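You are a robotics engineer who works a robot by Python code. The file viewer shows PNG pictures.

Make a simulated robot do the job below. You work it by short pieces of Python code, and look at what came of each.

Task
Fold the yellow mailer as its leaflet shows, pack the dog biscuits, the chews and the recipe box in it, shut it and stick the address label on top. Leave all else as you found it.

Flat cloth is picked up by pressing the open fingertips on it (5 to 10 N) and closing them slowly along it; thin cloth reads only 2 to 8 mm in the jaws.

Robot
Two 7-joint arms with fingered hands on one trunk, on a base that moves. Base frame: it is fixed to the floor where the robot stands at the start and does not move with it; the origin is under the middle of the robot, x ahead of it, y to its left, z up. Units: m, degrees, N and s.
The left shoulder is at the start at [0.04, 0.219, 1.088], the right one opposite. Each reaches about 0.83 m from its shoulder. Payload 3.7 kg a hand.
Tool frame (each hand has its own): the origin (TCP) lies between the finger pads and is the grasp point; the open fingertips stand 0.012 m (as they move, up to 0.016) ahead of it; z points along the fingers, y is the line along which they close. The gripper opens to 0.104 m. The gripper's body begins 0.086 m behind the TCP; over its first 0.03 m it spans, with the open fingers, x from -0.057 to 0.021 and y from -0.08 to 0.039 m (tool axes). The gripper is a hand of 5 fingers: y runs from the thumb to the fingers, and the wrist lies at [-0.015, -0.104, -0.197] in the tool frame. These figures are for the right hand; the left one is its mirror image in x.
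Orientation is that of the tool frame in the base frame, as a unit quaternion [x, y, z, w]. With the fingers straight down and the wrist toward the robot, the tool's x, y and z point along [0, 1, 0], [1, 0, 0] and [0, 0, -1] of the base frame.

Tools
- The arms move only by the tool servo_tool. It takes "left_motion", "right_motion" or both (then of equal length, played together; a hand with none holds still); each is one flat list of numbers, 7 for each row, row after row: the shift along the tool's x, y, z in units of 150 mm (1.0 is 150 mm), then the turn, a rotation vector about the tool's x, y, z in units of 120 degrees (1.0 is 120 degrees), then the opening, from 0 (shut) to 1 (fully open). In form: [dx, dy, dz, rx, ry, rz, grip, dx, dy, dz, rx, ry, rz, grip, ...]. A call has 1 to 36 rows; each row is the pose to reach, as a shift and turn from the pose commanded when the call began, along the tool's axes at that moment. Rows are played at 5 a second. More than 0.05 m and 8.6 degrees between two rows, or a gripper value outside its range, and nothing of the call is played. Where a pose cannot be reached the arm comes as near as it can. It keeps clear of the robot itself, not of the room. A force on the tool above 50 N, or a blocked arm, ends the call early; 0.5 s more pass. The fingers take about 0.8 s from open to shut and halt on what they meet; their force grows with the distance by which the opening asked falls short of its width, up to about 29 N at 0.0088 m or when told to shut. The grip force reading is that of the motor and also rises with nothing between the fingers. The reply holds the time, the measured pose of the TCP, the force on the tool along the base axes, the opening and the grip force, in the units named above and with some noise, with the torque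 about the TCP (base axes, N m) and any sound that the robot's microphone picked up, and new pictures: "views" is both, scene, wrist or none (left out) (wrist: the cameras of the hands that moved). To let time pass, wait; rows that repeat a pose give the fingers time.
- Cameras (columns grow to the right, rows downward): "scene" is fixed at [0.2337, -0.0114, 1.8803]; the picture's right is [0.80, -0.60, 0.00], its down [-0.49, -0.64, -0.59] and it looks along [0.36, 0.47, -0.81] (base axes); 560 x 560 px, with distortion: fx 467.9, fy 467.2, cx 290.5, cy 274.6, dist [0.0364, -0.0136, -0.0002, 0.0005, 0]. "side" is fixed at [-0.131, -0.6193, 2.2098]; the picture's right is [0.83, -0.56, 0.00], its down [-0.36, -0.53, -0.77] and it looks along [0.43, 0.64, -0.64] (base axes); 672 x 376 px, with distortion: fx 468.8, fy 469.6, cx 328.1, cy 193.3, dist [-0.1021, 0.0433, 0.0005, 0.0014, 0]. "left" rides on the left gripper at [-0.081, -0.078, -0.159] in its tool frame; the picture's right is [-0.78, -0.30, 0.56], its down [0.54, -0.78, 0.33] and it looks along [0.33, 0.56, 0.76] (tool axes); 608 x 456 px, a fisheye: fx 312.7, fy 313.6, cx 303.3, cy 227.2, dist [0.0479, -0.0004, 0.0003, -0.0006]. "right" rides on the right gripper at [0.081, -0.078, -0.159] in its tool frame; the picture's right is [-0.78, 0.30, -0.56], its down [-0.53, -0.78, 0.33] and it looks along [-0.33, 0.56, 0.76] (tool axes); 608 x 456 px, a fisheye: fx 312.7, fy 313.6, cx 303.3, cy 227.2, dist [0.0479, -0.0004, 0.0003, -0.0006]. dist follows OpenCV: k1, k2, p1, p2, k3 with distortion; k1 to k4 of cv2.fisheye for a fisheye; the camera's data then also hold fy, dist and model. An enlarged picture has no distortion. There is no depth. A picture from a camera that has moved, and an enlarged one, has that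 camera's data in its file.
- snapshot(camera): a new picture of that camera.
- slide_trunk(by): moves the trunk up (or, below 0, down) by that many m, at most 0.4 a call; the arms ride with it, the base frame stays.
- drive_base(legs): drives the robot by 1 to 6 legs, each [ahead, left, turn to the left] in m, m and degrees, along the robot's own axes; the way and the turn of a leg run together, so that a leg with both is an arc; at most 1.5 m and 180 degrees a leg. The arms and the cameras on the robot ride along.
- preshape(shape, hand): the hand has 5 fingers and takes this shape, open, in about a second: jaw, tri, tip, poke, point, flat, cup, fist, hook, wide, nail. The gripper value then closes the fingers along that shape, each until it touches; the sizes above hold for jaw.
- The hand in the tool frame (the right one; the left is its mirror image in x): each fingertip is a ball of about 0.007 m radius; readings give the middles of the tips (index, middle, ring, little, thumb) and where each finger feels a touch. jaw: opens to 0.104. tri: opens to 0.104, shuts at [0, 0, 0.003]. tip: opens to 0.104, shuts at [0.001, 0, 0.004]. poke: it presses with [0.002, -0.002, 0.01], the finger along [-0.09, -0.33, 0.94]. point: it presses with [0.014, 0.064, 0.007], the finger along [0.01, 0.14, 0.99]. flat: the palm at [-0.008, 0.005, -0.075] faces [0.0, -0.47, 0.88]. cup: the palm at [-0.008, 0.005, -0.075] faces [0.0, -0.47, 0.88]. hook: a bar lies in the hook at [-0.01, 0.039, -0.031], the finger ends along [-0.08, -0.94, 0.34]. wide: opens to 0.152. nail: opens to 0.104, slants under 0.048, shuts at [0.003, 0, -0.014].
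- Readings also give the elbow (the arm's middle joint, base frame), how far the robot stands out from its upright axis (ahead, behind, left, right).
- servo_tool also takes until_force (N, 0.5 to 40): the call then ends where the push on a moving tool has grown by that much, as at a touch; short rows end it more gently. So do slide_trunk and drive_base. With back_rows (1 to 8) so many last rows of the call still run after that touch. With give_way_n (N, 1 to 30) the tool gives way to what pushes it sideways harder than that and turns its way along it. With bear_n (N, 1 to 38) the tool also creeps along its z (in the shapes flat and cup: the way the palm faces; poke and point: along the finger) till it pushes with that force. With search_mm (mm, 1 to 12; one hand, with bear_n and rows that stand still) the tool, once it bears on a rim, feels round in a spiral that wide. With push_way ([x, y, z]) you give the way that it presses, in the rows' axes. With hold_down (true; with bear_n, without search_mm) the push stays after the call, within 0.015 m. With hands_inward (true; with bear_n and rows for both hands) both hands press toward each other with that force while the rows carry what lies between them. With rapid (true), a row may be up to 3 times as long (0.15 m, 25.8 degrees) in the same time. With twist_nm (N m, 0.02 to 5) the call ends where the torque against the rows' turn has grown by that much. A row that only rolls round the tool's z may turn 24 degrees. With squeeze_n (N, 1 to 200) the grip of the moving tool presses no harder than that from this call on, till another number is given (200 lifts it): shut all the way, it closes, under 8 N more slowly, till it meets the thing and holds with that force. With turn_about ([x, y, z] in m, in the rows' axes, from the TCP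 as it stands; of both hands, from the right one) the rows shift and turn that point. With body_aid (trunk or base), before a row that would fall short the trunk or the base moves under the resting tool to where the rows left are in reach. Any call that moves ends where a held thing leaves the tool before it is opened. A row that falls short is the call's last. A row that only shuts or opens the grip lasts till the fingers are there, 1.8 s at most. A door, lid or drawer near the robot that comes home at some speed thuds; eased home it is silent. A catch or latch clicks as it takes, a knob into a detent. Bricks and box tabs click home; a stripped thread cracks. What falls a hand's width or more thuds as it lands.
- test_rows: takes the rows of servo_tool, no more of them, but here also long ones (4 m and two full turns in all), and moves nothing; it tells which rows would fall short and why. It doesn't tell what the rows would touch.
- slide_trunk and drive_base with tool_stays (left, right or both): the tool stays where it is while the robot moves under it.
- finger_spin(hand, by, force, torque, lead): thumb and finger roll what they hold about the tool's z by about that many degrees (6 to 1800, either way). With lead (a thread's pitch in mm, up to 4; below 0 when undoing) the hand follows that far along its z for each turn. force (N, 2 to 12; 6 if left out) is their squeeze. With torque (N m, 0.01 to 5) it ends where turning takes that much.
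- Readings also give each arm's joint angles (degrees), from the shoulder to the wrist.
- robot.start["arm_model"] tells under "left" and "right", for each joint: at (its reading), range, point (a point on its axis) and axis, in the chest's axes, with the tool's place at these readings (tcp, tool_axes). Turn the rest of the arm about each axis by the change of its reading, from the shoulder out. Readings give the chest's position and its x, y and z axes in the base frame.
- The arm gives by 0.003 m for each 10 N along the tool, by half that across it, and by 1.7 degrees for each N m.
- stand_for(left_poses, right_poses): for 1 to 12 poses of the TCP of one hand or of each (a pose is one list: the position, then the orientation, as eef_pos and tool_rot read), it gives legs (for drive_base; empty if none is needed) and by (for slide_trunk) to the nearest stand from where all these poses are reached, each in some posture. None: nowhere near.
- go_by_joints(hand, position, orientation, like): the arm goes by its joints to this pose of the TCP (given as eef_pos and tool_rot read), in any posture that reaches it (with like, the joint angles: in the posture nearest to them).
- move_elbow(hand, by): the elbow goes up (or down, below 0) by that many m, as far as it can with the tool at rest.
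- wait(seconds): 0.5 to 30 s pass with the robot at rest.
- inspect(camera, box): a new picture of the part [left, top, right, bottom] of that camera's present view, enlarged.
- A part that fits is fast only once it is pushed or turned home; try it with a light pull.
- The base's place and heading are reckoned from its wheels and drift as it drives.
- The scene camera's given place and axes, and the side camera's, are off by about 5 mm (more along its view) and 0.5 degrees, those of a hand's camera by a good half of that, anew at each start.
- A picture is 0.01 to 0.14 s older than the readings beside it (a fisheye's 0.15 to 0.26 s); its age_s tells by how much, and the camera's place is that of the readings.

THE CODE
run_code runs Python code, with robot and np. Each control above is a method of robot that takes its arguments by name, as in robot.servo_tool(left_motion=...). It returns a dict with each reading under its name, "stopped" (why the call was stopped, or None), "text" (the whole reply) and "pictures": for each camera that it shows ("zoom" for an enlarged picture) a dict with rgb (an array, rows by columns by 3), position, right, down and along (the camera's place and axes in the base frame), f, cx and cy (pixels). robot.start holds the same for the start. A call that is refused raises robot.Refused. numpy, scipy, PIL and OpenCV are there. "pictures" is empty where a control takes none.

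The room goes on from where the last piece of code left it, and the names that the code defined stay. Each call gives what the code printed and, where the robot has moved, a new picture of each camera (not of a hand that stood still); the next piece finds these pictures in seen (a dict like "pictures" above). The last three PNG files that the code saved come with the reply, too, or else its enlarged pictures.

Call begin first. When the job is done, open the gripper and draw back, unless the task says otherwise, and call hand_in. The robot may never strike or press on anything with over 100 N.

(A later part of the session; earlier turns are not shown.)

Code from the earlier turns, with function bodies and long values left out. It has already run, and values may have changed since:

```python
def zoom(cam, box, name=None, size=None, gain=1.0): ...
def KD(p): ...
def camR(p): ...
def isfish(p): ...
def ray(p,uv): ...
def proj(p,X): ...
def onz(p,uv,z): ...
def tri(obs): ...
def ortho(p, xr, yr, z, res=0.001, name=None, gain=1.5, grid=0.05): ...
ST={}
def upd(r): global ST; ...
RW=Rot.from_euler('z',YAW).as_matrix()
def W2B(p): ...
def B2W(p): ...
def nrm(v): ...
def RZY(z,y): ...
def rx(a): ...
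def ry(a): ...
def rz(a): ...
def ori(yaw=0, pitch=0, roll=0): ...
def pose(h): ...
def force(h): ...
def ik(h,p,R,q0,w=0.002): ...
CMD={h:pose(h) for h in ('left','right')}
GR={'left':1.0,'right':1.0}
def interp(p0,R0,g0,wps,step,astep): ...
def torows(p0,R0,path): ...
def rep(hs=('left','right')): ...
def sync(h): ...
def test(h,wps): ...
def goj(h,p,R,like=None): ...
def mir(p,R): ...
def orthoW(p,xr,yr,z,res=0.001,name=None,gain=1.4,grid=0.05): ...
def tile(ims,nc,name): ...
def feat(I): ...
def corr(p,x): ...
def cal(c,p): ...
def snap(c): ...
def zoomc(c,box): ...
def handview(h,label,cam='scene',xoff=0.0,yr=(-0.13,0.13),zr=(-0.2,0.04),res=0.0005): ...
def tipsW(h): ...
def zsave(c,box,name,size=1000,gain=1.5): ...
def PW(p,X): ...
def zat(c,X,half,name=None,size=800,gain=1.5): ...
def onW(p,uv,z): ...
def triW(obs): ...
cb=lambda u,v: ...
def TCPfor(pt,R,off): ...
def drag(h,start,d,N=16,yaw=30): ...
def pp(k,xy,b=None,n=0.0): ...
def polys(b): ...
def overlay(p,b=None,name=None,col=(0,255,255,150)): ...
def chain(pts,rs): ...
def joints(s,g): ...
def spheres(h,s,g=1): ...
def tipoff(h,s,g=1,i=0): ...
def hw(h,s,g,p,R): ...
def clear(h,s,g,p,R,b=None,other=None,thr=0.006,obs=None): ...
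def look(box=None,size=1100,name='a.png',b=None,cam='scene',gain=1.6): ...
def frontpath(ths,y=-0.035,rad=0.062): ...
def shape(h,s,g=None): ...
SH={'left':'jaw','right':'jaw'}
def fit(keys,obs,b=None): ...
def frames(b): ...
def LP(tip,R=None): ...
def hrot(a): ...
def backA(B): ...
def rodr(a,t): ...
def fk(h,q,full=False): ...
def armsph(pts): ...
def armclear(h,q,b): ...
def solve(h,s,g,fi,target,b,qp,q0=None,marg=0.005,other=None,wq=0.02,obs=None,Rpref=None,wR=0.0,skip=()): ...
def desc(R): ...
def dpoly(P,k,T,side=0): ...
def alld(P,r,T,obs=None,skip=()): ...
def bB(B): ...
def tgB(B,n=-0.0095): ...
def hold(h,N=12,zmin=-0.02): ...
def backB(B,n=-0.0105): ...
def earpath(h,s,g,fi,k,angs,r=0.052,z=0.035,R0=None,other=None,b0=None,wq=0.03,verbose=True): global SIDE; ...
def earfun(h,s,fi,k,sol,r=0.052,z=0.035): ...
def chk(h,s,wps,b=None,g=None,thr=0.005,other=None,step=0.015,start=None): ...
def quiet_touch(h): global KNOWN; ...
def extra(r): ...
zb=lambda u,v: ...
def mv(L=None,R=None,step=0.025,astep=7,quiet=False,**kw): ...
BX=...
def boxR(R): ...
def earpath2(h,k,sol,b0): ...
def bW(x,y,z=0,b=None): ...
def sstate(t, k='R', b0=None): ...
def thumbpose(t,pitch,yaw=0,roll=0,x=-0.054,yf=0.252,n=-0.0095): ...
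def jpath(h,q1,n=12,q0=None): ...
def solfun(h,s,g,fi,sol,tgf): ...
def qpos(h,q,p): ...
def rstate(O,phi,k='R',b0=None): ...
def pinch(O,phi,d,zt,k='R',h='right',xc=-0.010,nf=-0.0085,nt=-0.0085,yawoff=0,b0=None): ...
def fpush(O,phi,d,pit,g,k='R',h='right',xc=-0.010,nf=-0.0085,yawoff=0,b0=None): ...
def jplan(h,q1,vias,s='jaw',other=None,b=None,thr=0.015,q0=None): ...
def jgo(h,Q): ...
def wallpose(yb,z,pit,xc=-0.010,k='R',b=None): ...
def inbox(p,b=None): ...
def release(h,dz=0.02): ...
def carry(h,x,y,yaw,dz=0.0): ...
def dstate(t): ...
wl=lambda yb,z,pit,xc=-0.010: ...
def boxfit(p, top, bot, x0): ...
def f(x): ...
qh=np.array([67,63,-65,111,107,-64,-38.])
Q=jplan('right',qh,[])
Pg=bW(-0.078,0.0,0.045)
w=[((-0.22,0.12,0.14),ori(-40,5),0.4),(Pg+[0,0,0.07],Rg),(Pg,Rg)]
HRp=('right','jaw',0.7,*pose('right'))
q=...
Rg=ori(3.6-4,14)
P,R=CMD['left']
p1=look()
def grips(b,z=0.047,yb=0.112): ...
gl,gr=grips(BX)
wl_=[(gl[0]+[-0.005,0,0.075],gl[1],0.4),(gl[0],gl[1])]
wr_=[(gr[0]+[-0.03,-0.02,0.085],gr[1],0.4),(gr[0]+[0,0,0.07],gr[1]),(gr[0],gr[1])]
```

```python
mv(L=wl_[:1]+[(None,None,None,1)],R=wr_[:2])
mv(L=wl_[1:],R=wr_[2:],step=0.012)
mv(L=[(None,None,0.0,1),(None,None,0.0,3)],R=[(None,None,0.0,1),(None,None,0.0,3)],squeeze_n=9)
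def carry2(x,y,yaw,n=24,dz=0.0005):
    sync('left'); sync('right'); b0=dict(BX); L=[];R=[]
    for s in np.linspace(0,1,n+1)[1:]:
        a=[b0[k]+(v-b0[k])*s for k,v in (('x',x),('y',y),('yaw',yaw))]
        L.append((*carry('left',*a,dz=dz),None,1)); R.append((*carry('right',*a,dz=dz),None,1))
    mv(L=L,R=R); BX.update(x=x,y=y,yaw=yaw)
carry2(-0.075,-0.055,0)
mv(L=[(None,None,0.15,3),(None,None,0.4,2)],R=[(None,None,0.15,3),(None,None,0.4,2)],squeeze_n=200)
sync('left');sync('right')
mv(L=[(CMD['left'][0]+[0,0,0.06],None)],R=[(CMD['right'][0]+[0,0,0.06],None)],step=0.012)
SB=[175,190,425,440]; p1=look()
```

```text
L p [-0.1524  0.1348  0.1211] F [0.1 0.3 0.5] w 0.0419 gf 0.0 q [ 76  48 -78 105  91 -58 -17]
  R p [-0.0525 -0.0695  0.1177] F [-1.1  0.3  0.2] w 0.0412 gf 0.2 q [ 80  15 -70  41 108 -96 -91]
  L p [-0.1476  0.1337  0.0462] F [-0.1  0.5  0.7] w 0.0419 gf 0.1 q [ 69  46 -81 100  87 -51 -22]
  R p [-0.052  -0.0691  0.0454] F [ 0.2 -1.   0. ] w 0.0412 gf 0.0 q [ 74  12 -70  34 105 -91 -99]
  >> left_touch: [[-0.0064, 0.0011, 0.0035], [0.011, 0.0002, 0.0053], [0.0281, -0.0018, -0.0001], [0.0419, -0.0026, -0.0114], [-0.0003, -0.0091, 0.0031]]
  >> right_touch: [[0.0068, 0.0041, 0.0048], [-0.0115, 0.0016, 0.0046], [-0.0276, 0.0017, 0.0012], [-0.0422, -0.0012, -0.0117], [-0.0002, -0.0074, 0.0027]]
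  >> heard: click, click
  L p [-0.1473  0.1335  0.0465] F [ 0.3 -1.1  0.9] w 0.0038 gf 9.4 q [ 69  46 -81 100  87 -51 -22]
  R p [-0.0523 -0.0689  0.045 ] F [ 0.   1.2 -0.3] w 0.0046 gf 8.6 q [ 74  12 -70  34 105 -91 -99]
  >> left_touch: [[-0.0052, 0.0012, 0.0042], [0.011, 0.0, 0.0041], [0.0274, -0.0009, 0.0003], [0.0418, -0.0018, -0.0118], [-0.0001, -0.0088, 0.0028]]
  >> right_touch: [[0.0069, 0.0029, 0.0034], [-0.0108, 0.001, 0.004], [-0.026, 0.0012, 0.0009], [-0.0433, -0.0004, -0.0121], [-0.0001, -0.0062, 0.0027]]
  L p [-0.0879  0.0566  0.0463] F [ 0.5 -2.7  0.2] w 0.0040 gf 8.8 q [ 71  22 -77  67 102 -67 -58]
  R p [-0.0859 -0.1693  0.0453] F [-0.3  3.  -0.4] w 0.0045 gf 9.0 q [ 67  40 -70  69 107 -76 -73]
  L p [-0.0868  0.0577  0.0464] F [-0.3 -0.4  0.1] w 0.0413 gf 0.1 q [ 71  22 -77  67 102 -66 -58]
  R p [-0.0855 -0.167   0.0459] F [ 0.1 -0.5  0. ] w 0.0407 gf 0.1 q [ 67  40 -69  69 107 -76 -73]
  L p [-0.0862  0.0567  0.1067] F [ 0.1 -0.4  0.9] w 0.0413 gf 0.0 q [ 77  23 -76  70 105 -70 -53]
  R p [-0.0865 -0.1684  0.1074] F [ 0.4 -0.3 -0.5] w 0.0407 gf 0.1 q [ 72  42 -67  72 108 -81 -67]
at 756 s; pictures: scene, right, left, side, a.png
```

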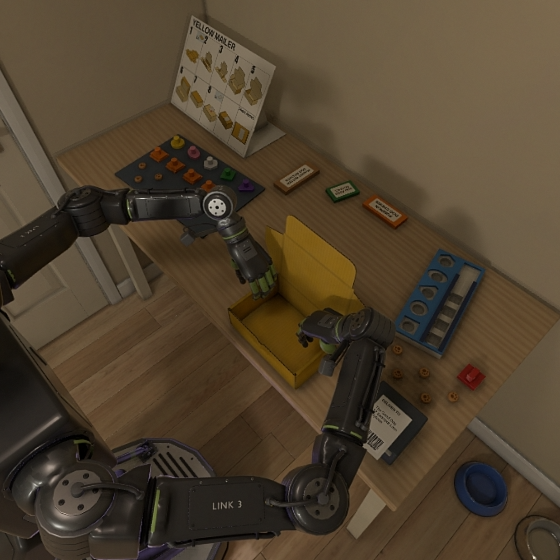

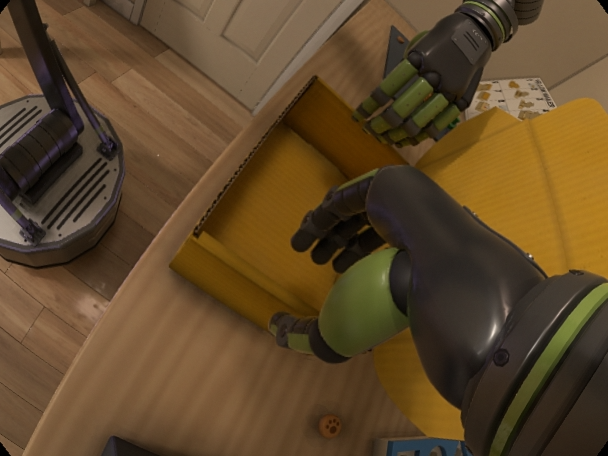

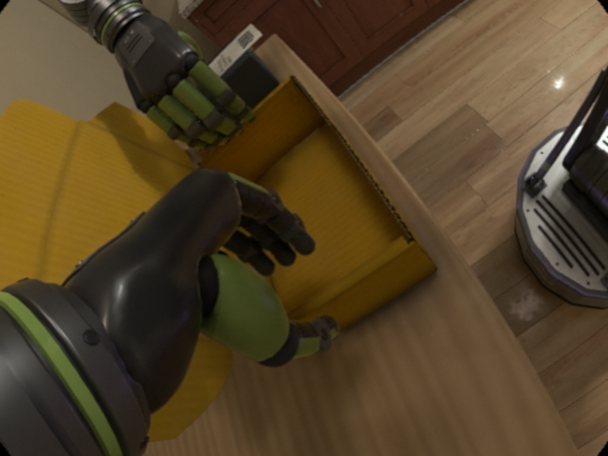

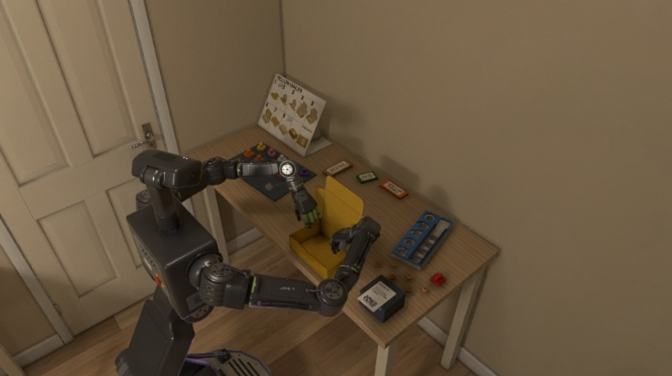

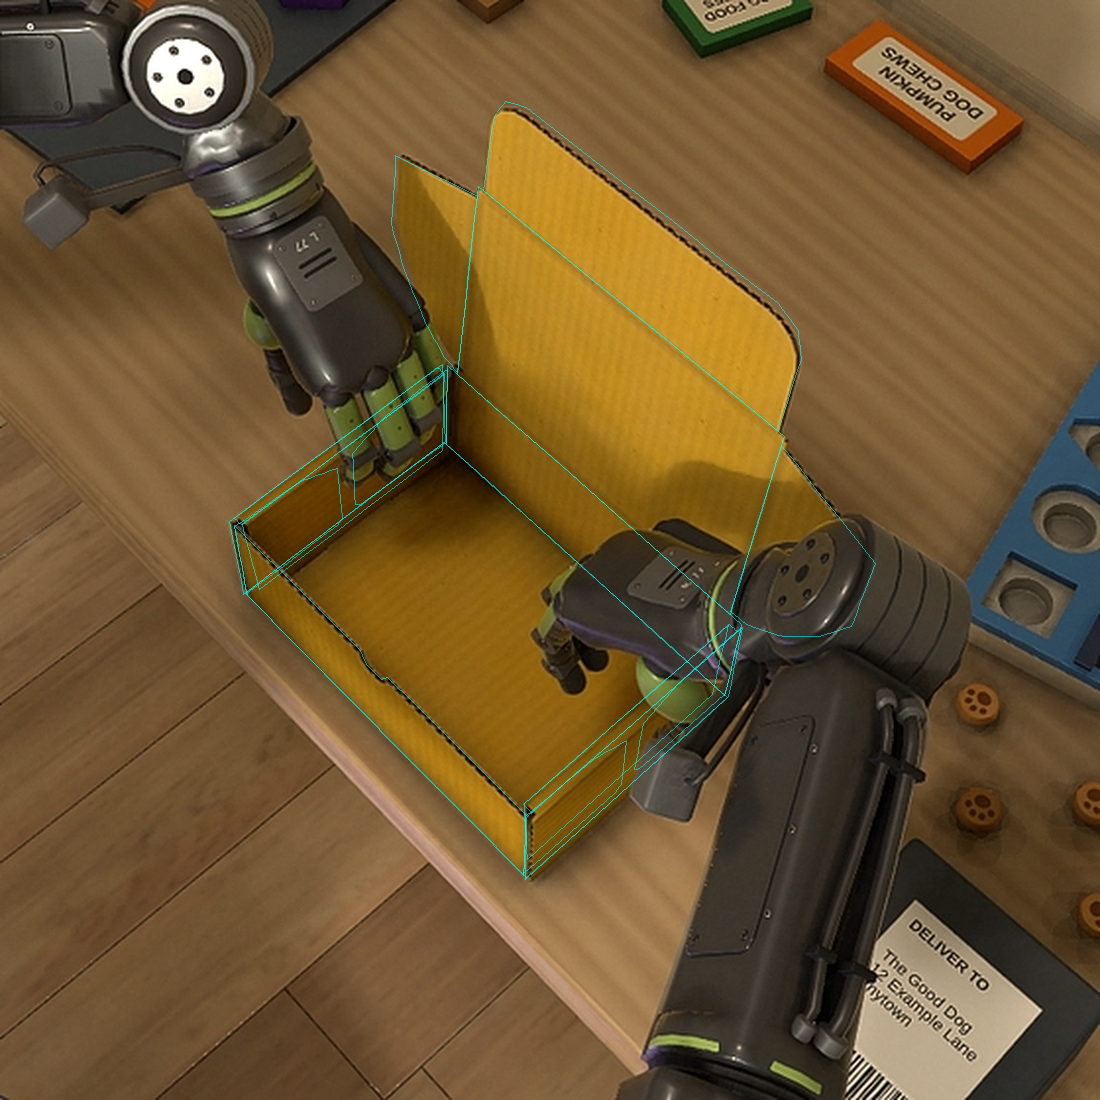

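```python
BX.update(y=-0.056)
gl,gr=grips(BX,0.102,0.1125); gl=(gl[0],ori(-90,0)); gr=(gr[0],ori(90,0))
mv(L=[(*gl,0.0,4),(None,None,None,2)],R=[(*gr,0.0,4),(None,None,None,2)])
for h in ('left','right'):
    K=h[0].upper(); p=CMD[h][0].copy(); p[2]=0.078
    mv(**{K:[(p,None)]},step=0.003,until_force=3,quiet=True)
    mv(**{K:[(None,None,None,8)]},bear_n=14,push_way=[0,0,1.])
    release(h,0.02)
mv(L=[(CMD['left'][0]+[0,0,0.02],None,0.5)],R=[(CMD['right'][0]+[0,0,0.02],None,0.5)])
upd(robot.wait(seconds=0.5))
zat('left',bW(0,-0.11,0.0),45,'a.png',1000,2.3); zat('right',bW(0,0.11,0.0),45,'b.png',1000,2.3)
```

```text
L p [-0.0874  0.0561  0.1021] F [ 0.1  0.3 -0.8] w 0.0002 gf 29.0 q [ 77  24 -76  73 103 -68 -49]
  R p [-0.0865 -0.1673  0.1015] F [-0.4 -0.3  0.5] w 0.0001 gf 28.7 q [ 72  43 -69  74 108 -77 -64]
  >> stopped in row 6 (left hand): the force on the tool changed by as much as was asked; the commanded pose now lies on the row's line, as far along as the tool got
  L p [-0.0872  0.0562  0.0604] F [ 1.2 -0.  -0.7] w 0.0002 gf 21.0 q [ 72  23 -77  71 101 -65 -51]
  L p [-0.0873  0.0556  0.0823] F [ 0.3 -0.4  0.3] w 0.0002 gf 28.6 q [ 74  24 -76  72 101 -67 -50]
  >> stopped in row 8 (right hand): the force on the tool changed by as much as was asked; the commanded pose now lies on the row's line, as far along as the tool got
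  R p [-0.0839 -0.1678  0.0805] F [-3.3 -3.2 13. ] w 0.0001 gf 26.6 q [ 70  42 -68  73 107 -75 -66]
  R p [-0.0853 -0.1683  0.0935] F [-0.6  0.9 -0.4] w 0.0001 gf 26.8 q [ 71  43 -68  74 107 -77 -64]
  L p [-0.0879  0.0573  0.1035] F [ 0.6 -0.3 -0.2] w 0.0276 gf 0.1 q [ 76  24 -75  73 102 -69 -48]
  R p [-0.085  -0.1685  0.1132] F [ 0.4  0.8 -0.9] w 0.0292 gf 0.0 q [ 73  43 -67  75 107 -79 -62]
at 770 s; pictures: scene, right, left, side, a.png, b.png
```

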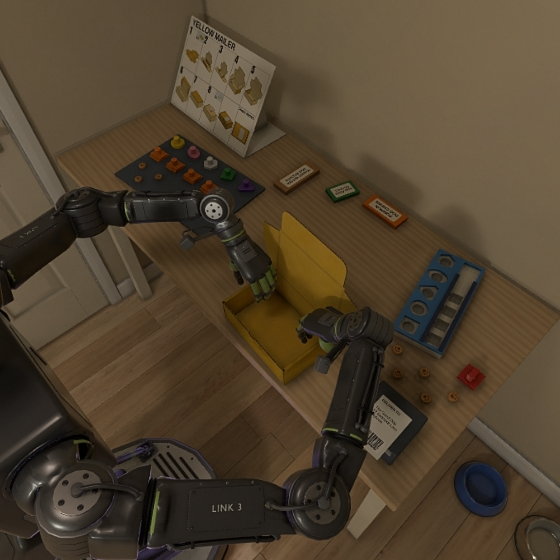

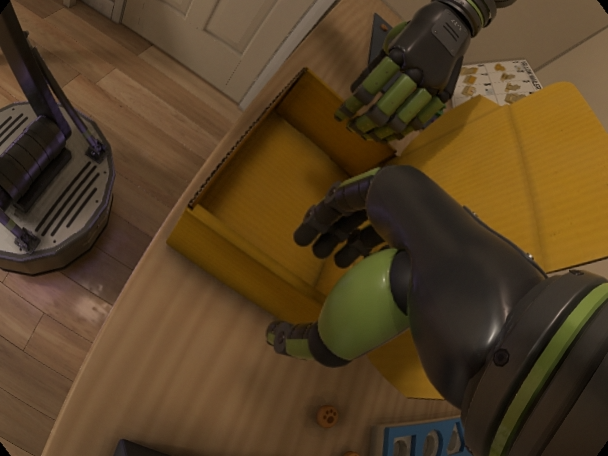

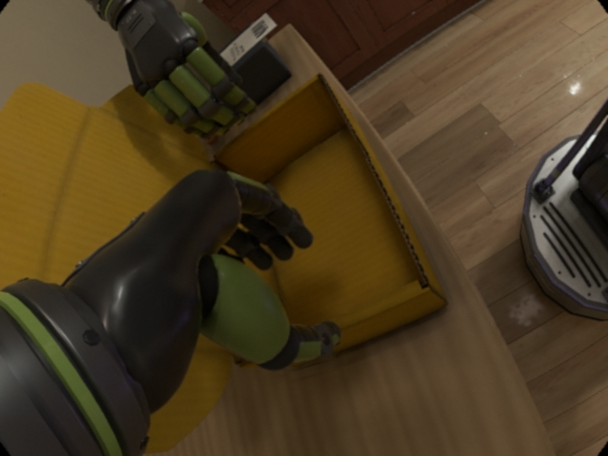

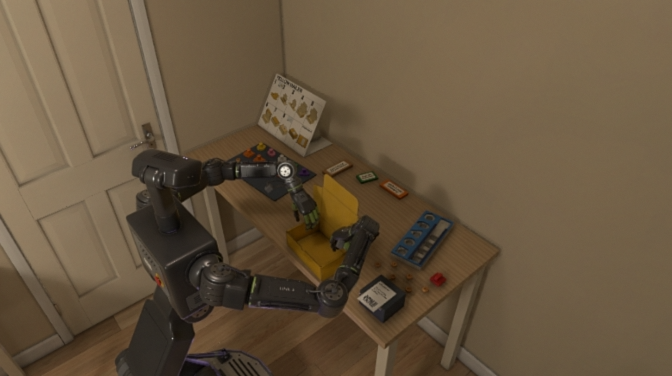

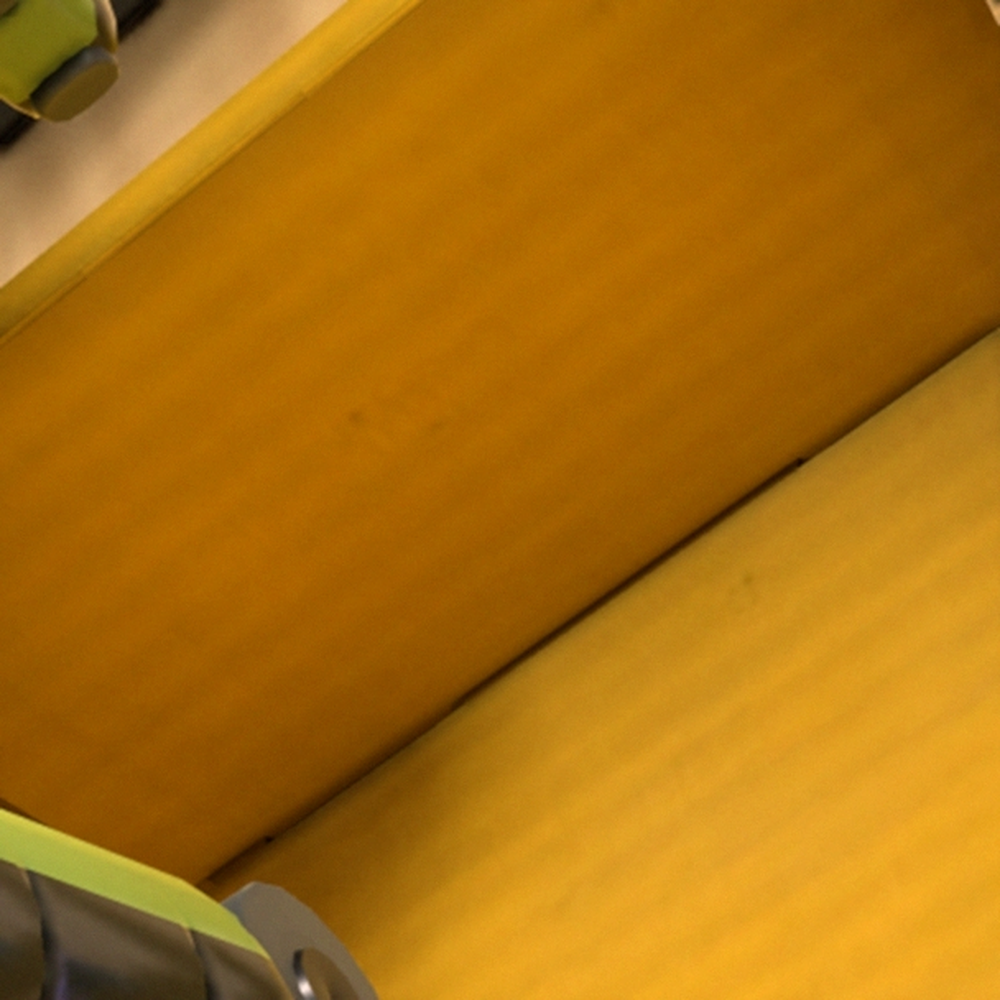

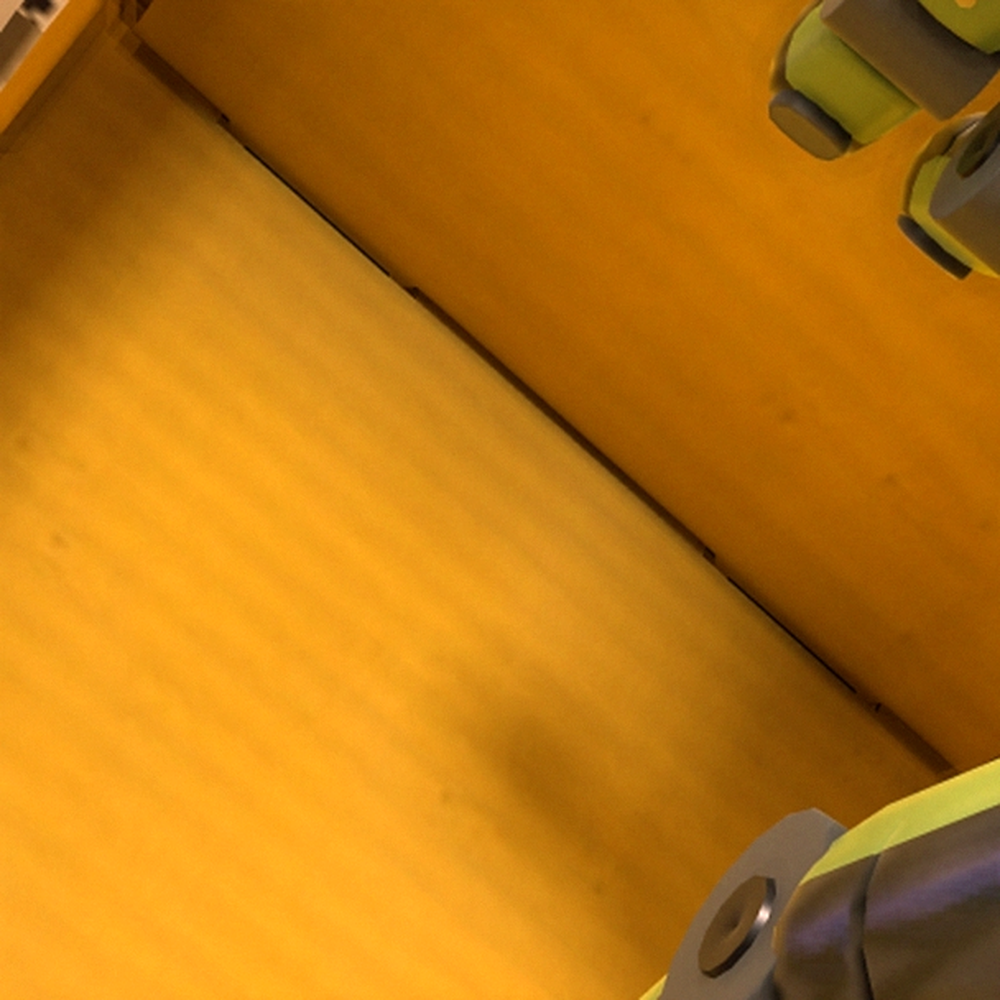

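```python
p1=look(); p2=look(box=[180,40,480,400],cam='left',name='b.png',size=900)
```

```text
at 770 s; pictures: a.png, b.png
```

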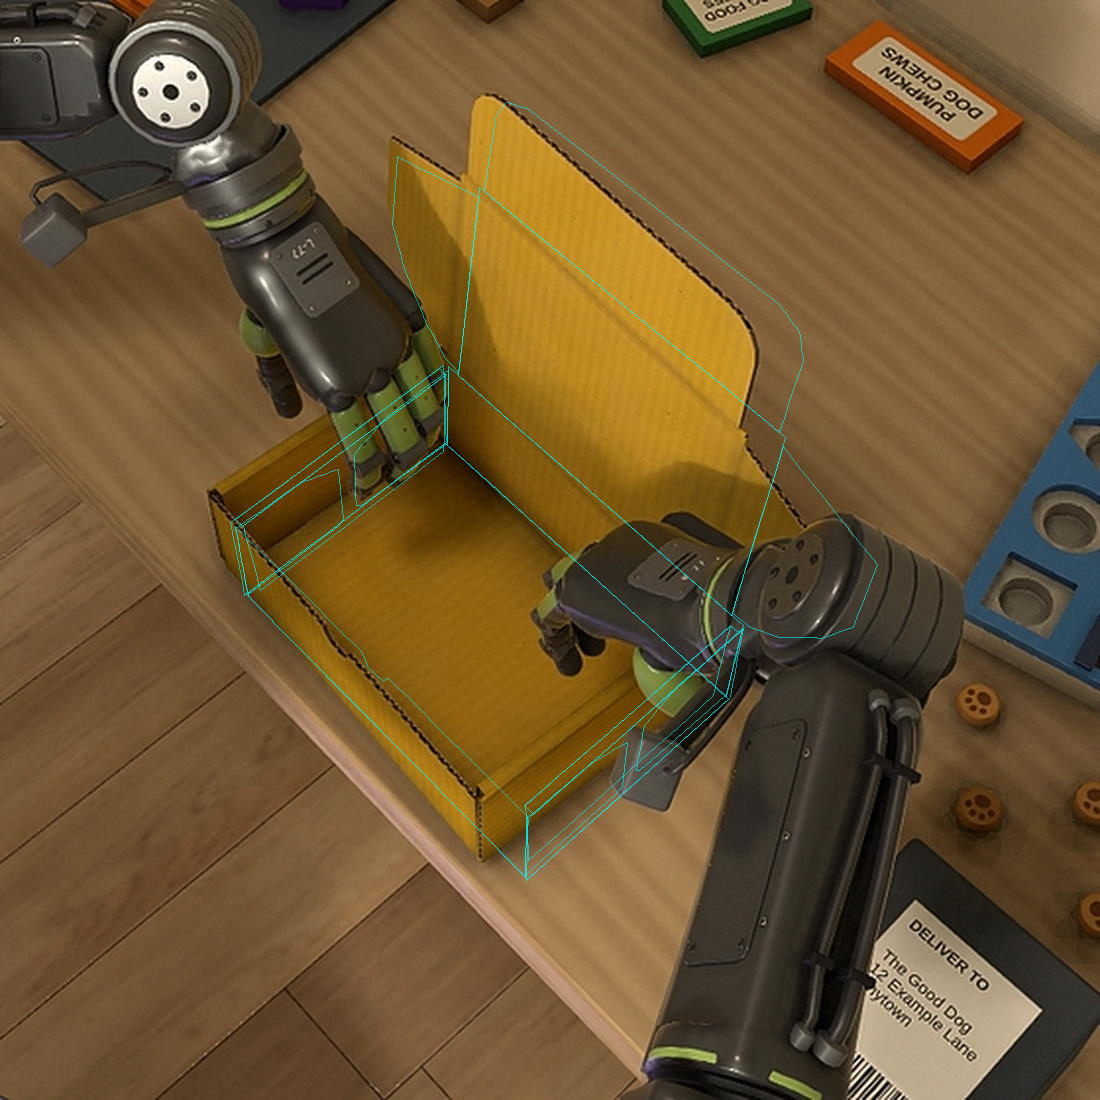

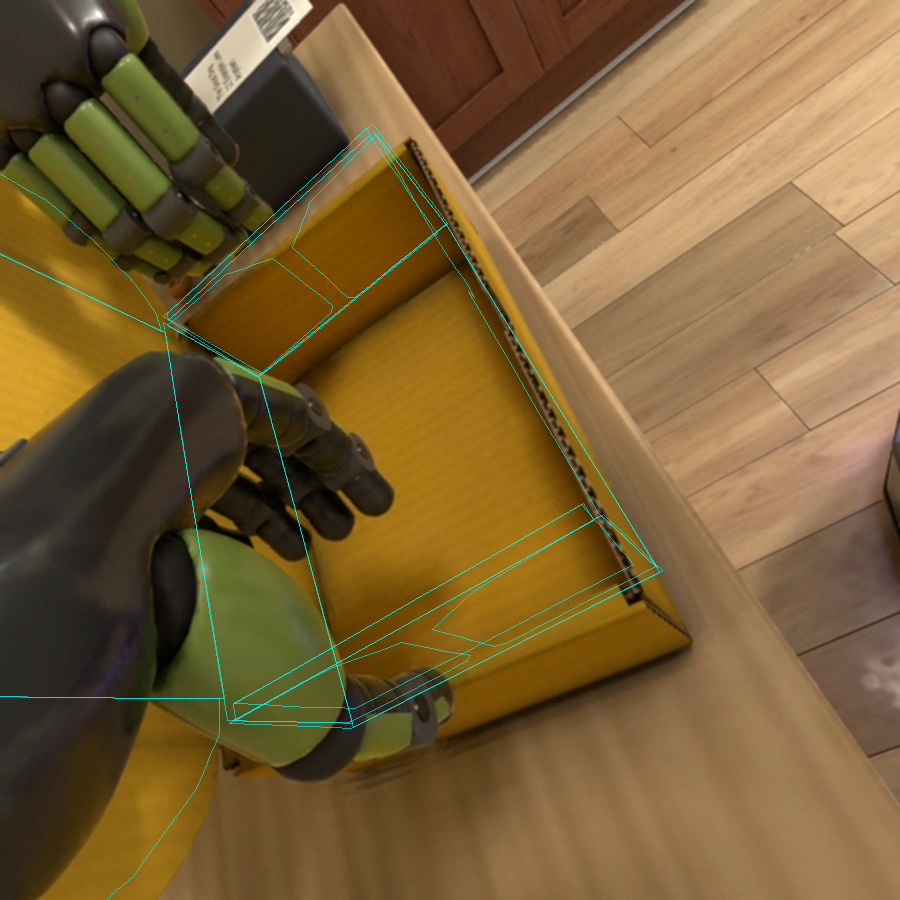

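```python
BX.update(fit(['x','y','yaw'],[(p1,'F',(-0.153,0.1155),(212,492)),(p1,'F',(-0.153,-0.1155),(481,790)),(p1,'F',(-0.077,-0.1155),(481,859)),(p1,'F',(-0.077,0.1155),(222,562)),(p2,'F',(-0.153,0.1155),(637,597)),(p2,'F',(-0.153,-0.1155),(409,141))]))
# right hand holds the floor
RHR=ori(90+BX['yaw'],0.4); w=[(bW(-0.012,-0.06,0.115),RHR,0.7),(bW(-0.006,-0.044,0.10),RHR),(bW(-0.006,-0.044,0.02),RHR)]
Rp=ori(-20,12); o=(tipoff('left','jaw',0.5,0)+tipoff('left','jaw',0.5,1))/2
Pp=TCPfor(bW(0.0,0.1135,0.100),Rp,o)
wl_=[(CMD['left'][0]+[-0.02,0.04,0.03],None),(Pp+[-0.005,0,0.03],Rp,0.5),(Pp,Rp)]
chk('left','jaw',wl_+[(Pp-[0,0,0.012],Rp)],thr=0.008); test('left',wl_)
print(clear('left','jaw',0.5,Pp-[0,0,0.012],Rp,thr=0.01,other=('right','jaw',0.7,w[-1][0],RHR))); chk('right','jaw',w)
```

```text
{'x': -0.0783, 'y': -0.0345, 'yaw': -3.2} res mm [1.2 2.2 2.9 2.5 1.  1.9]
chk [((2, 15), ('OL', 'midT')), ((2, 15), ('SL', 'midT')), ((3, 15), ('IL', 'idxT')), ((3, 15), ('SL', 'idxT')), ((4, 15), ('OL', 'thbT')), ((5, 15), ('SL', 'thbT')), ((6, 15), ('IL', 'midT')), ((7, 15), ('EFL', 'thbT'))]
  >> every row is in reach
  >> left fingertips at the last pose, as now bent (base frame): [[0.551, 0.57, 0.953], [0.555, 0.586, 0.953], [0.558, 0.603, 0.957], [0.56, 0.617, 0.969], [0.488, 0.591, 0.94]]
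[('OL', 'midT', 2), ('SL', 'midT', 2), ('SL', 'idxT', 3), ('IL', 'idxT', 3), ('OL', 'thbT', 4), ('SL', 'thbT', 5), ('IL', 'midT', 6), ('EFL', 'thbT', 7), ('OL', 'idxT', 7)]
chk []
at 770 s; pictures: scene, side
```

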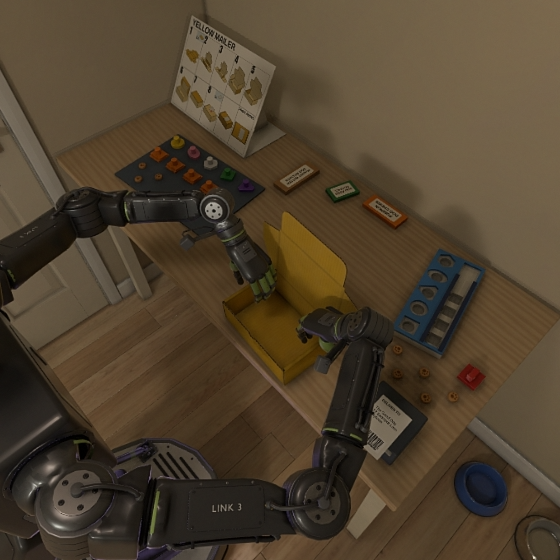

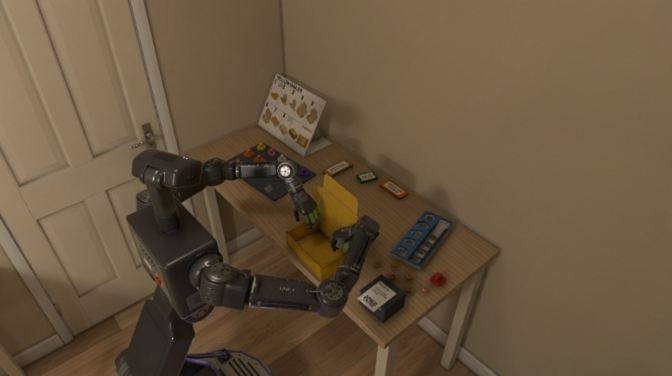

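```python
Rp=ori(-33,5); Pp=TCPfor(bW(0.008,0.1135,0.100),Rp,o)
mv(L=[(CMD['left'][0]+[-0.02,0.04,0.03],None),(Pp+[-0.005,0,0.03],Rp,0.5),(Pp,Rp)],R=w[:2])
mv(R=w[2:],step=0.015); hold('right',16,zmin=0.003)
mv(L=[(Pp-[0,0,0.022],None)],step=0.003,until_force=3)
mv(L=[(None,None,None,7)],bear_n=13,push_way=[float(x) for x in Rp.T@[0,0,-1.]])
print(inbox(tipsW('left')).round(4))
release('left',0.025)
zat('right',bW(0,0.11,0.0),55,'b.png',1000,2.3)
```

```text
L p [-0.093   0.0933  0.1013] F [ 0.   0.4 -0.2] w 0.0515 gf 0.0 q [ 74  39 -81 105  54 -58  38]
  R p [-0.0878 -0.0767  0.1029] F [-0.4 -0.2  0.6] w 0.0734 gf 0.0 q [ 73  35 -70  78 101 -71 -49]
  R p [-0.0858 -0.0771  0.0229] F [ 0.6 -0.1 -0.2] w 0.0734 gf 0.1 q [ 66  33 -72  74 100 -64 -56]
  >> right_touch: [-, [-0.0082, 0.0432, 0.0122], -, -, -]
  >> stopped in row 5 (right hand): the force on the tool changed by as much as was asked; the commanded pose now lies on the row's line, as far along as the tool got
  >> right_touch: [-, [-0.0083, 0.0436, 0.0118], -, -, [0.0037, -0.0519, 0.0109]]
  R p [-0.0847 -0.0758  0.014 ] F [-2.5 -2.3 18.4] w 0.0713 gf 0.0 q [ 64  33 -72  72 100 -64 -58]
  >> left_touch: [-, [0.0068, 0.0323, 0.0108], -, -, -]
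  >> right_touch: [-, [-0.0084, 0.0439, 0.0122], -, -, [0.0045, -0.0506, 0.0104]]
  >> stopped in row 8 (left hand): the force on the tool changed by as much as was asked; the commanded pose now lies on the row's line, as far along as the tool got
  L p [-0.0941  0.0945  0.0876] F [-1.1  1.1  1.8] w 0.0515 gf 0.1 q [ 73  38 -81 104  52 -56  38]
  >> left_touch: [-, [0.0074, 0.0316, 0.0109], -, -, -]
  >> right_touch: [-, [-0.0077, 0.0438, 0.0118], -, -, [0.0034, -0.0487, 0.0109]]
  L p [-0.0926  0.0928  0.0859] F [-0.1  2.4 14.3] w 0.0509 gf 0.0 q [ 72  39 -81 104  50 -55  39]
[[ 0.0044  0.1048  0.0836]
 [ 0.0125  0.12    0.0833]
 [ 0.0205  0.135   0.0881]
 [ 0.0282  0.146   0.0999]
 [-0.0508  0.1429  0.0771]]
  >> right_touch: [-, [-0.0082, 0.0456, 0.0114], -, -, [0.0033, -0.0494, 0.0113]]
  L p [-0.0929  0.094   0.1021] F [-0.4 -0.3 -0.5] w 0.0521 gf 0.1 q [ 74  38 -80 105  54 -58  38]
at 783 s; pictures: scene, right, left, side, b.png
```

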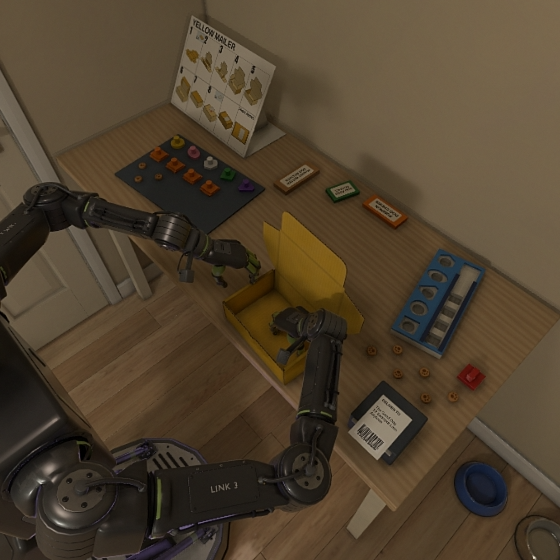

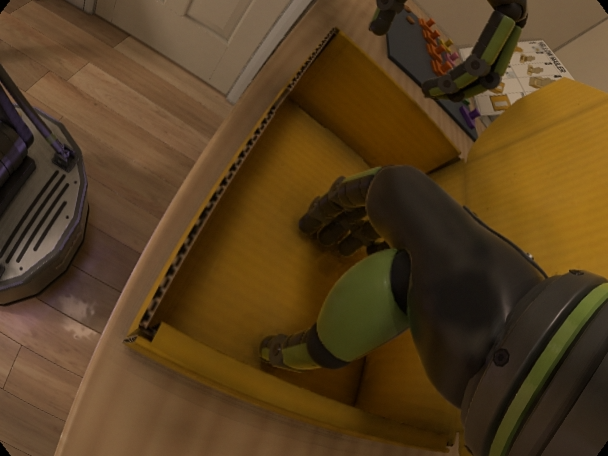

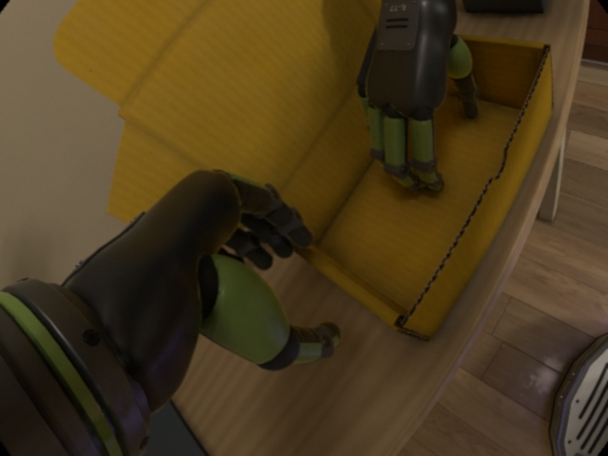

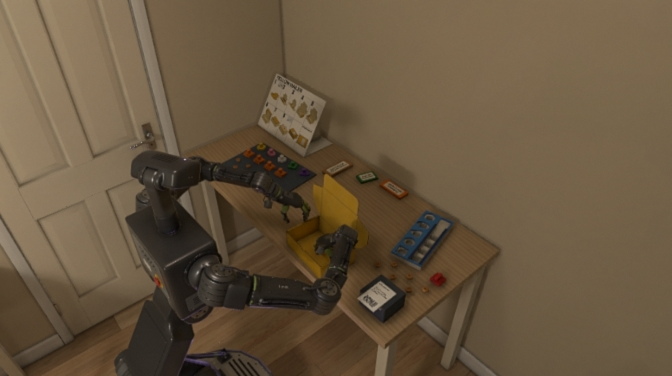

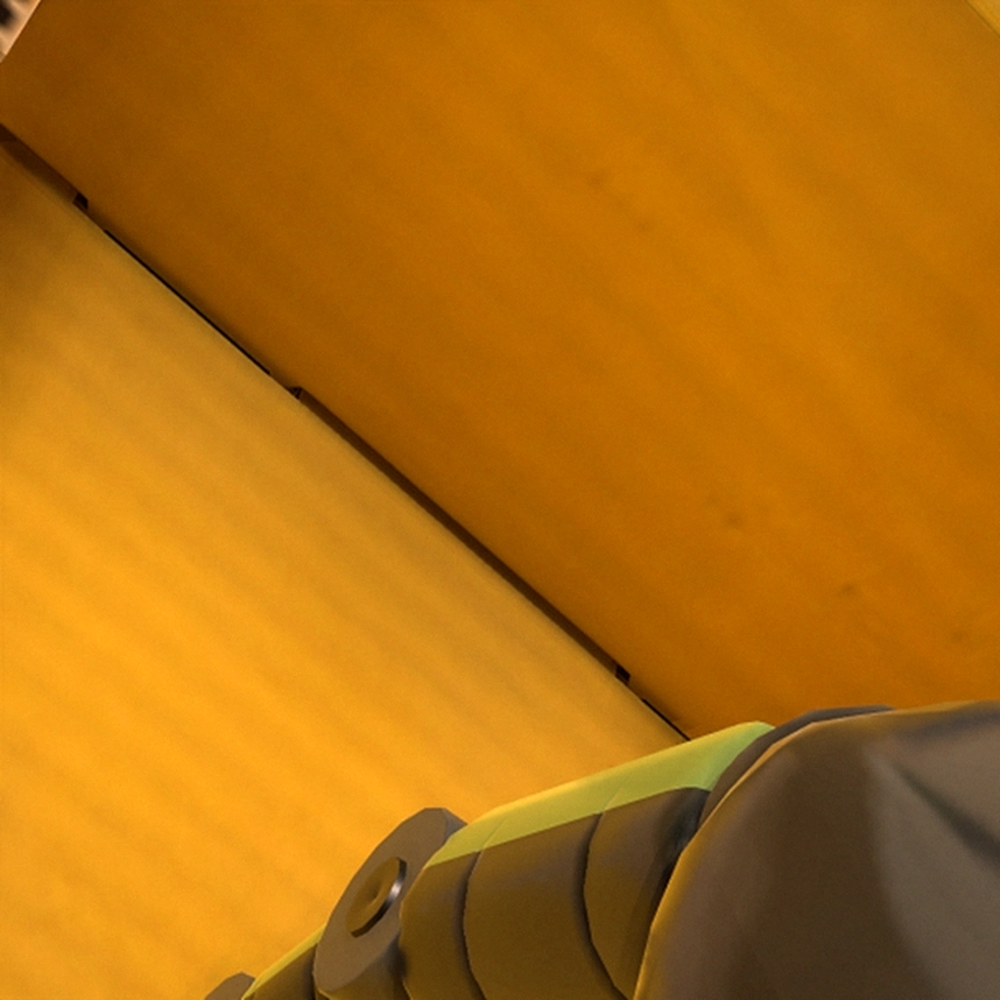

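```python
MUTE=['right']
sync('left'); P=CMD['left'][0]+[0,-0.0085,0]
mv(L=[(P,None)]); mv(L=[(P-[0,0,0.02],None)],step=0.003,until_force=3)
mv(L=[(None,None,None,7)],bear_n=13,push_way=[float(x) for x in Rp.T@[0,0,-1.]])
print(inbox(tipsW('left')).round(4))
zat('right',bW(0,0.11,0.0),55,'a.png',800,2.3)
release('left',0.025)
zat('right',bW(0,0.11,0.0),55,'b.png',800,2.3)
```

```text
L p [-0.0902  0.0848  0.1018] F [0.2 0.2 0.3] w 0.0521 gf 0.1 q [ 74  37 -80 104  53 -58  38]
  >> left_touch: [-, [0.0089, 0.0316, 0.012], -, -, -]
  >> stopped in row 7 (left hand): the force on the tool changed by as much as was asked; the commanded pose now lies on the row's line, as far along as the tool got
  L p [-0.0939  0.0861  0.0901] F [ 0.7 -0.2  0.2] w 0.0517 gf 0.2 q [ 72  37 -80 104  52 -58  38]
  >> left_touch: [-, [0.0095, 0.0309, 0.0117], -, -, -]
  L p [-0.0926  0.0845  0.0883] F [-1.3  0.7 12.5] w 0.0515 gf 0.0 q [ 72  37 -80 104  50 -56  39]
[[ 0.0048  0.0964  0.0861]
 [ 0.0126  0.1119  0.0857]
 [ 0.021   0.1265  0.0904]
 [ 0.0287  0.1376  0.1022]
 [-0.0503  0.1346  0.0795]]
  L p [-0.0928  0.0875  0.1032] F [ 0.   0.3 -0.7] w 0.0523 gf 0.0 q [ 74  37 -79 104  53 -59  38]
at 789 s; pictures: scene, left, side, a.png, b.png
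```

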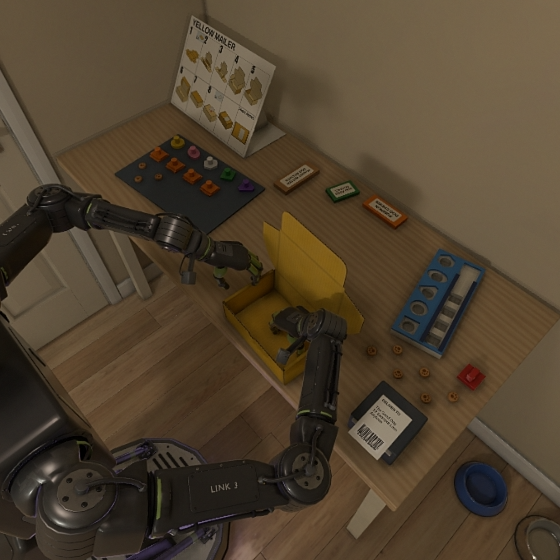

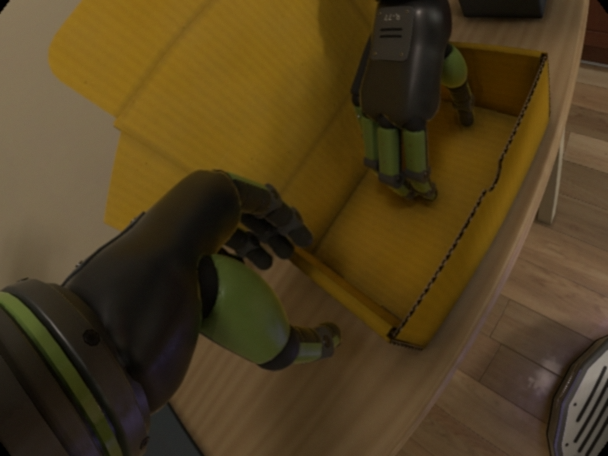

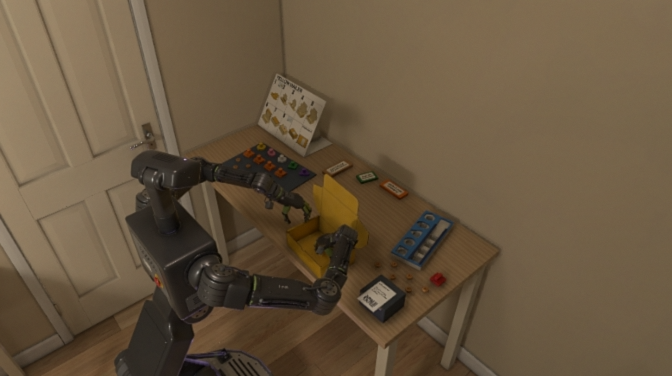

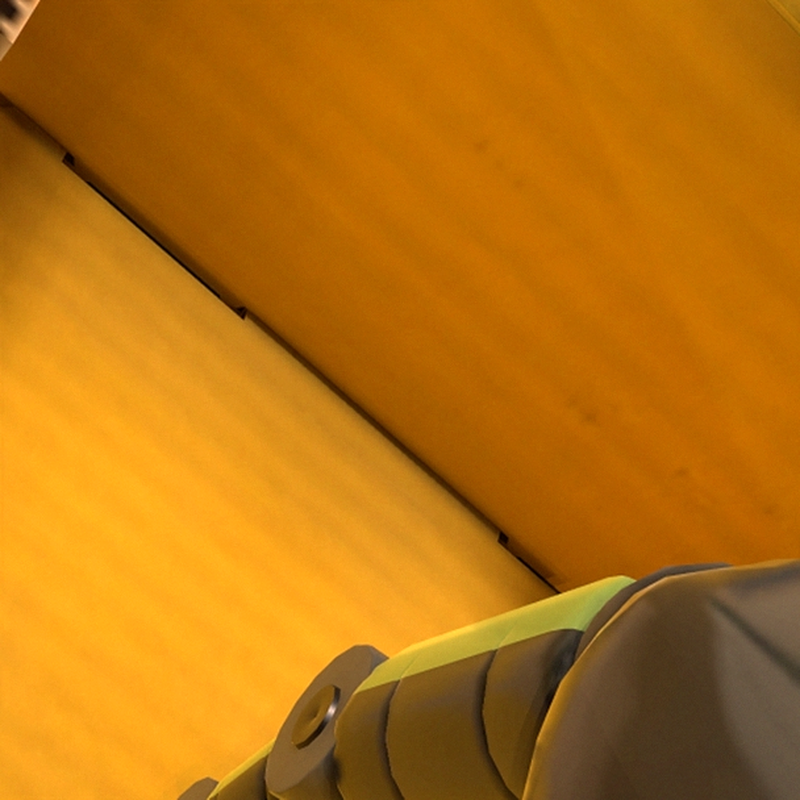

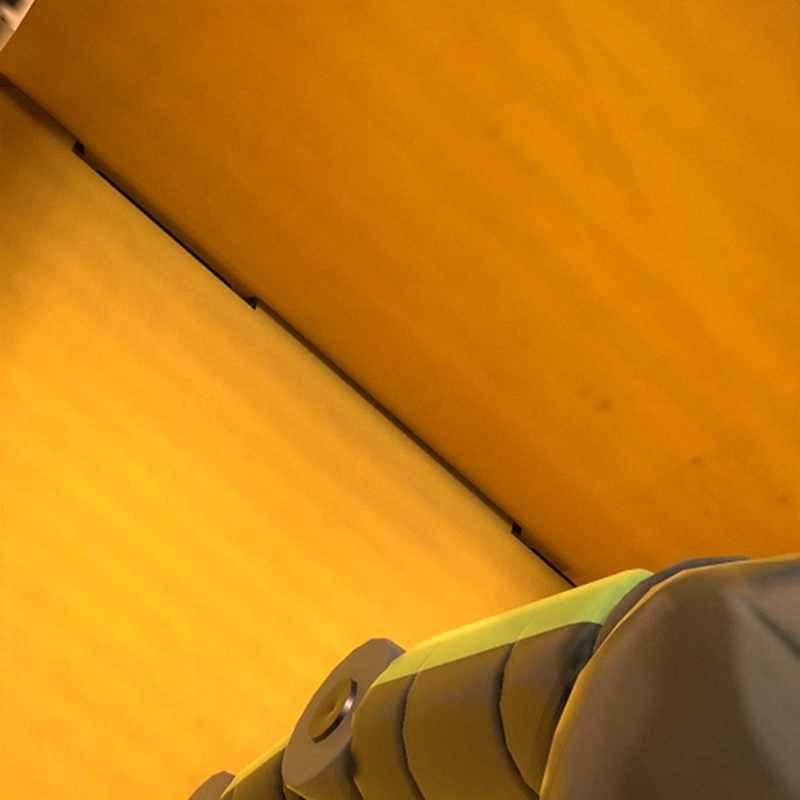

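```python
MUTE=[]
release('right',0.025)
sync('right'); p=CMD['right'][0].copy()
mv(R=[((p[0]-0.006,p[1]+0.003,0.115),None),((-0.22,-0.2,0.18),ori(60,10),0.5),((-0.33,-0.36,0.21),ori(25,25))],L=[(CMD['left'][0]+[-0.02,0.03,0.04],None),((-0.16,0.28,0.17),ori(-45,15)),((-0.18,0.40,0.19),ori(-45,20),0.85)])
def stand():
    x,y,hd=ST['robot x, y, heading']; p=B2W(np.array([x,y,0.85])); return np.array([p[0],p[1],hd-6.3])
print(stand(), RW[:2,:2])
class At:
    def __init__(s,x,y,hd): s.t=(x,y,hd)
    def __enter__(s):
        s.sv=(ST['chest position'],ST['chest axes']); x0,y0,h0=stand(); D=rz(s.t[2]-h0)
        c=B2W(np.array(s.sv[0])); c=np.array([s.t[0],s.t[1],0])+D@(c-[x0,y0,0])
        ST['chest position']=W2B(c); ST['chest axes']=(D@np.array(s.sv[1]).T).T
    def __exit__(s,*a): ST['chest position'],ST['chest axes']=s.sv
def drivechk(stands,ql=None):
    s0=stand(); worst={}
    for s1 in stands:
        for t in np.linspace(0,1,9):
            with At(*(s0+(np.array(s1)-s0)*t)):
                for h in ('left','right'):
                    q=np.array(ST[h+'_joint angles'] if (h=='right' or ql is None) else ql,float); P,R=fk(h,q)
                    for k,l,d in clear(h,SH[h],GR[h],P,R,thr=0.08)[:1]+[armclear(h,q,BX)]:
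                        if d<worst.get((h,k),(999,))[0]: worst[h,k]=(d,l)
        s0=np.array(s1)
    print('drive',sorted([(v[0],k,v[1]) for k,v in worst.items()],key=lambda o:o[0])[:5])
SA={'bis':(-0.325,0.19,-25),'rec':(-0.34,0.10,-25),'chw':(-0.325,0.05,-25)}
GP={'bis':(np.array([0.335,0.3366,0.011]),ry(-5)@ori(-90,0)),'rec':(np.array([0.403,0.196,0.011]),ori(-17,0)),'chw':(np.array([0.430,0.045,0.011]),ori(0,0))}
for k in SA:
    with At(*SA[k]):
        q,e,e2=ik('left',*GP[k],[60,30,-70,50,90,-70,0]); print(k,q.round(),round(e*1000,1),armclear('left',q,BX),clear('left','jaw',0.75,*GP[k],thr=0.02))
    s0=stand(); drivechk([(s0[0],s0[1],-25),SA[k]])
```

```text
R p [-0.0856 -0.0784  0.0305] F [0.5 0.9 0.8] w 0.0698 gf 0.0 q [ 66  33 -71  74  99 -65 -55]
  L p [-0.1821  0.3989  0.1911] F [ 0.5  0.6 -0.1] w 0.0877 gf 0.1 q [ 64  93 -65 104 133 -45 -53]
  R p [-0.3305 -0.3595  0.2093] F [ 0.3 -0.6 -0.8] w 0.0519 gf 0.0 q [ 79 134 -86 136 137 -30 -51]
[-0.6199  0.0211  0.7   ] [[ 0.994  -0.1097]
 [ 0.1097  0.994 ]]
bis [ 53.  56. -51.  59. 104. -69. -77.] 0.0 ('wall', 7, 114) [('table', 'idxT', 0)]
drive [(21, ('left', 'DL'), 'ringT'), (246, ('left', 'pieces'), 0), (299, ('left', 'table'), 7), (326, ('right', 'disp'), 7)]
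rec [ 61.  49. -66.  64.  56. -50.  27.] 0.0 ('pieces', 0, 135) [('table', 'midT', 0), ('wall', 'ring', 19)]
drive [(9, ('left', 'DL'), 'midT'), (249, ('left', 'pieces'), 0), (299, ('left', 'table'), 7), (337, ('right', 'disp'), 7)]
chw [ 69.  30. -73.  52.  43. -59.  55.] 0.0 ('DL', 13, 83) [('wall', 'mid', -7), ('table', 'midT', 0)]
drive [(2, ('left', 'DL'), 'idxT'), (246, ('left', 'pieces'), 0), (299, ('left', 'table'), 7), (326, ('right', 'disp'), 7)]
at 796 s; pictures: scene, right, left, side
```

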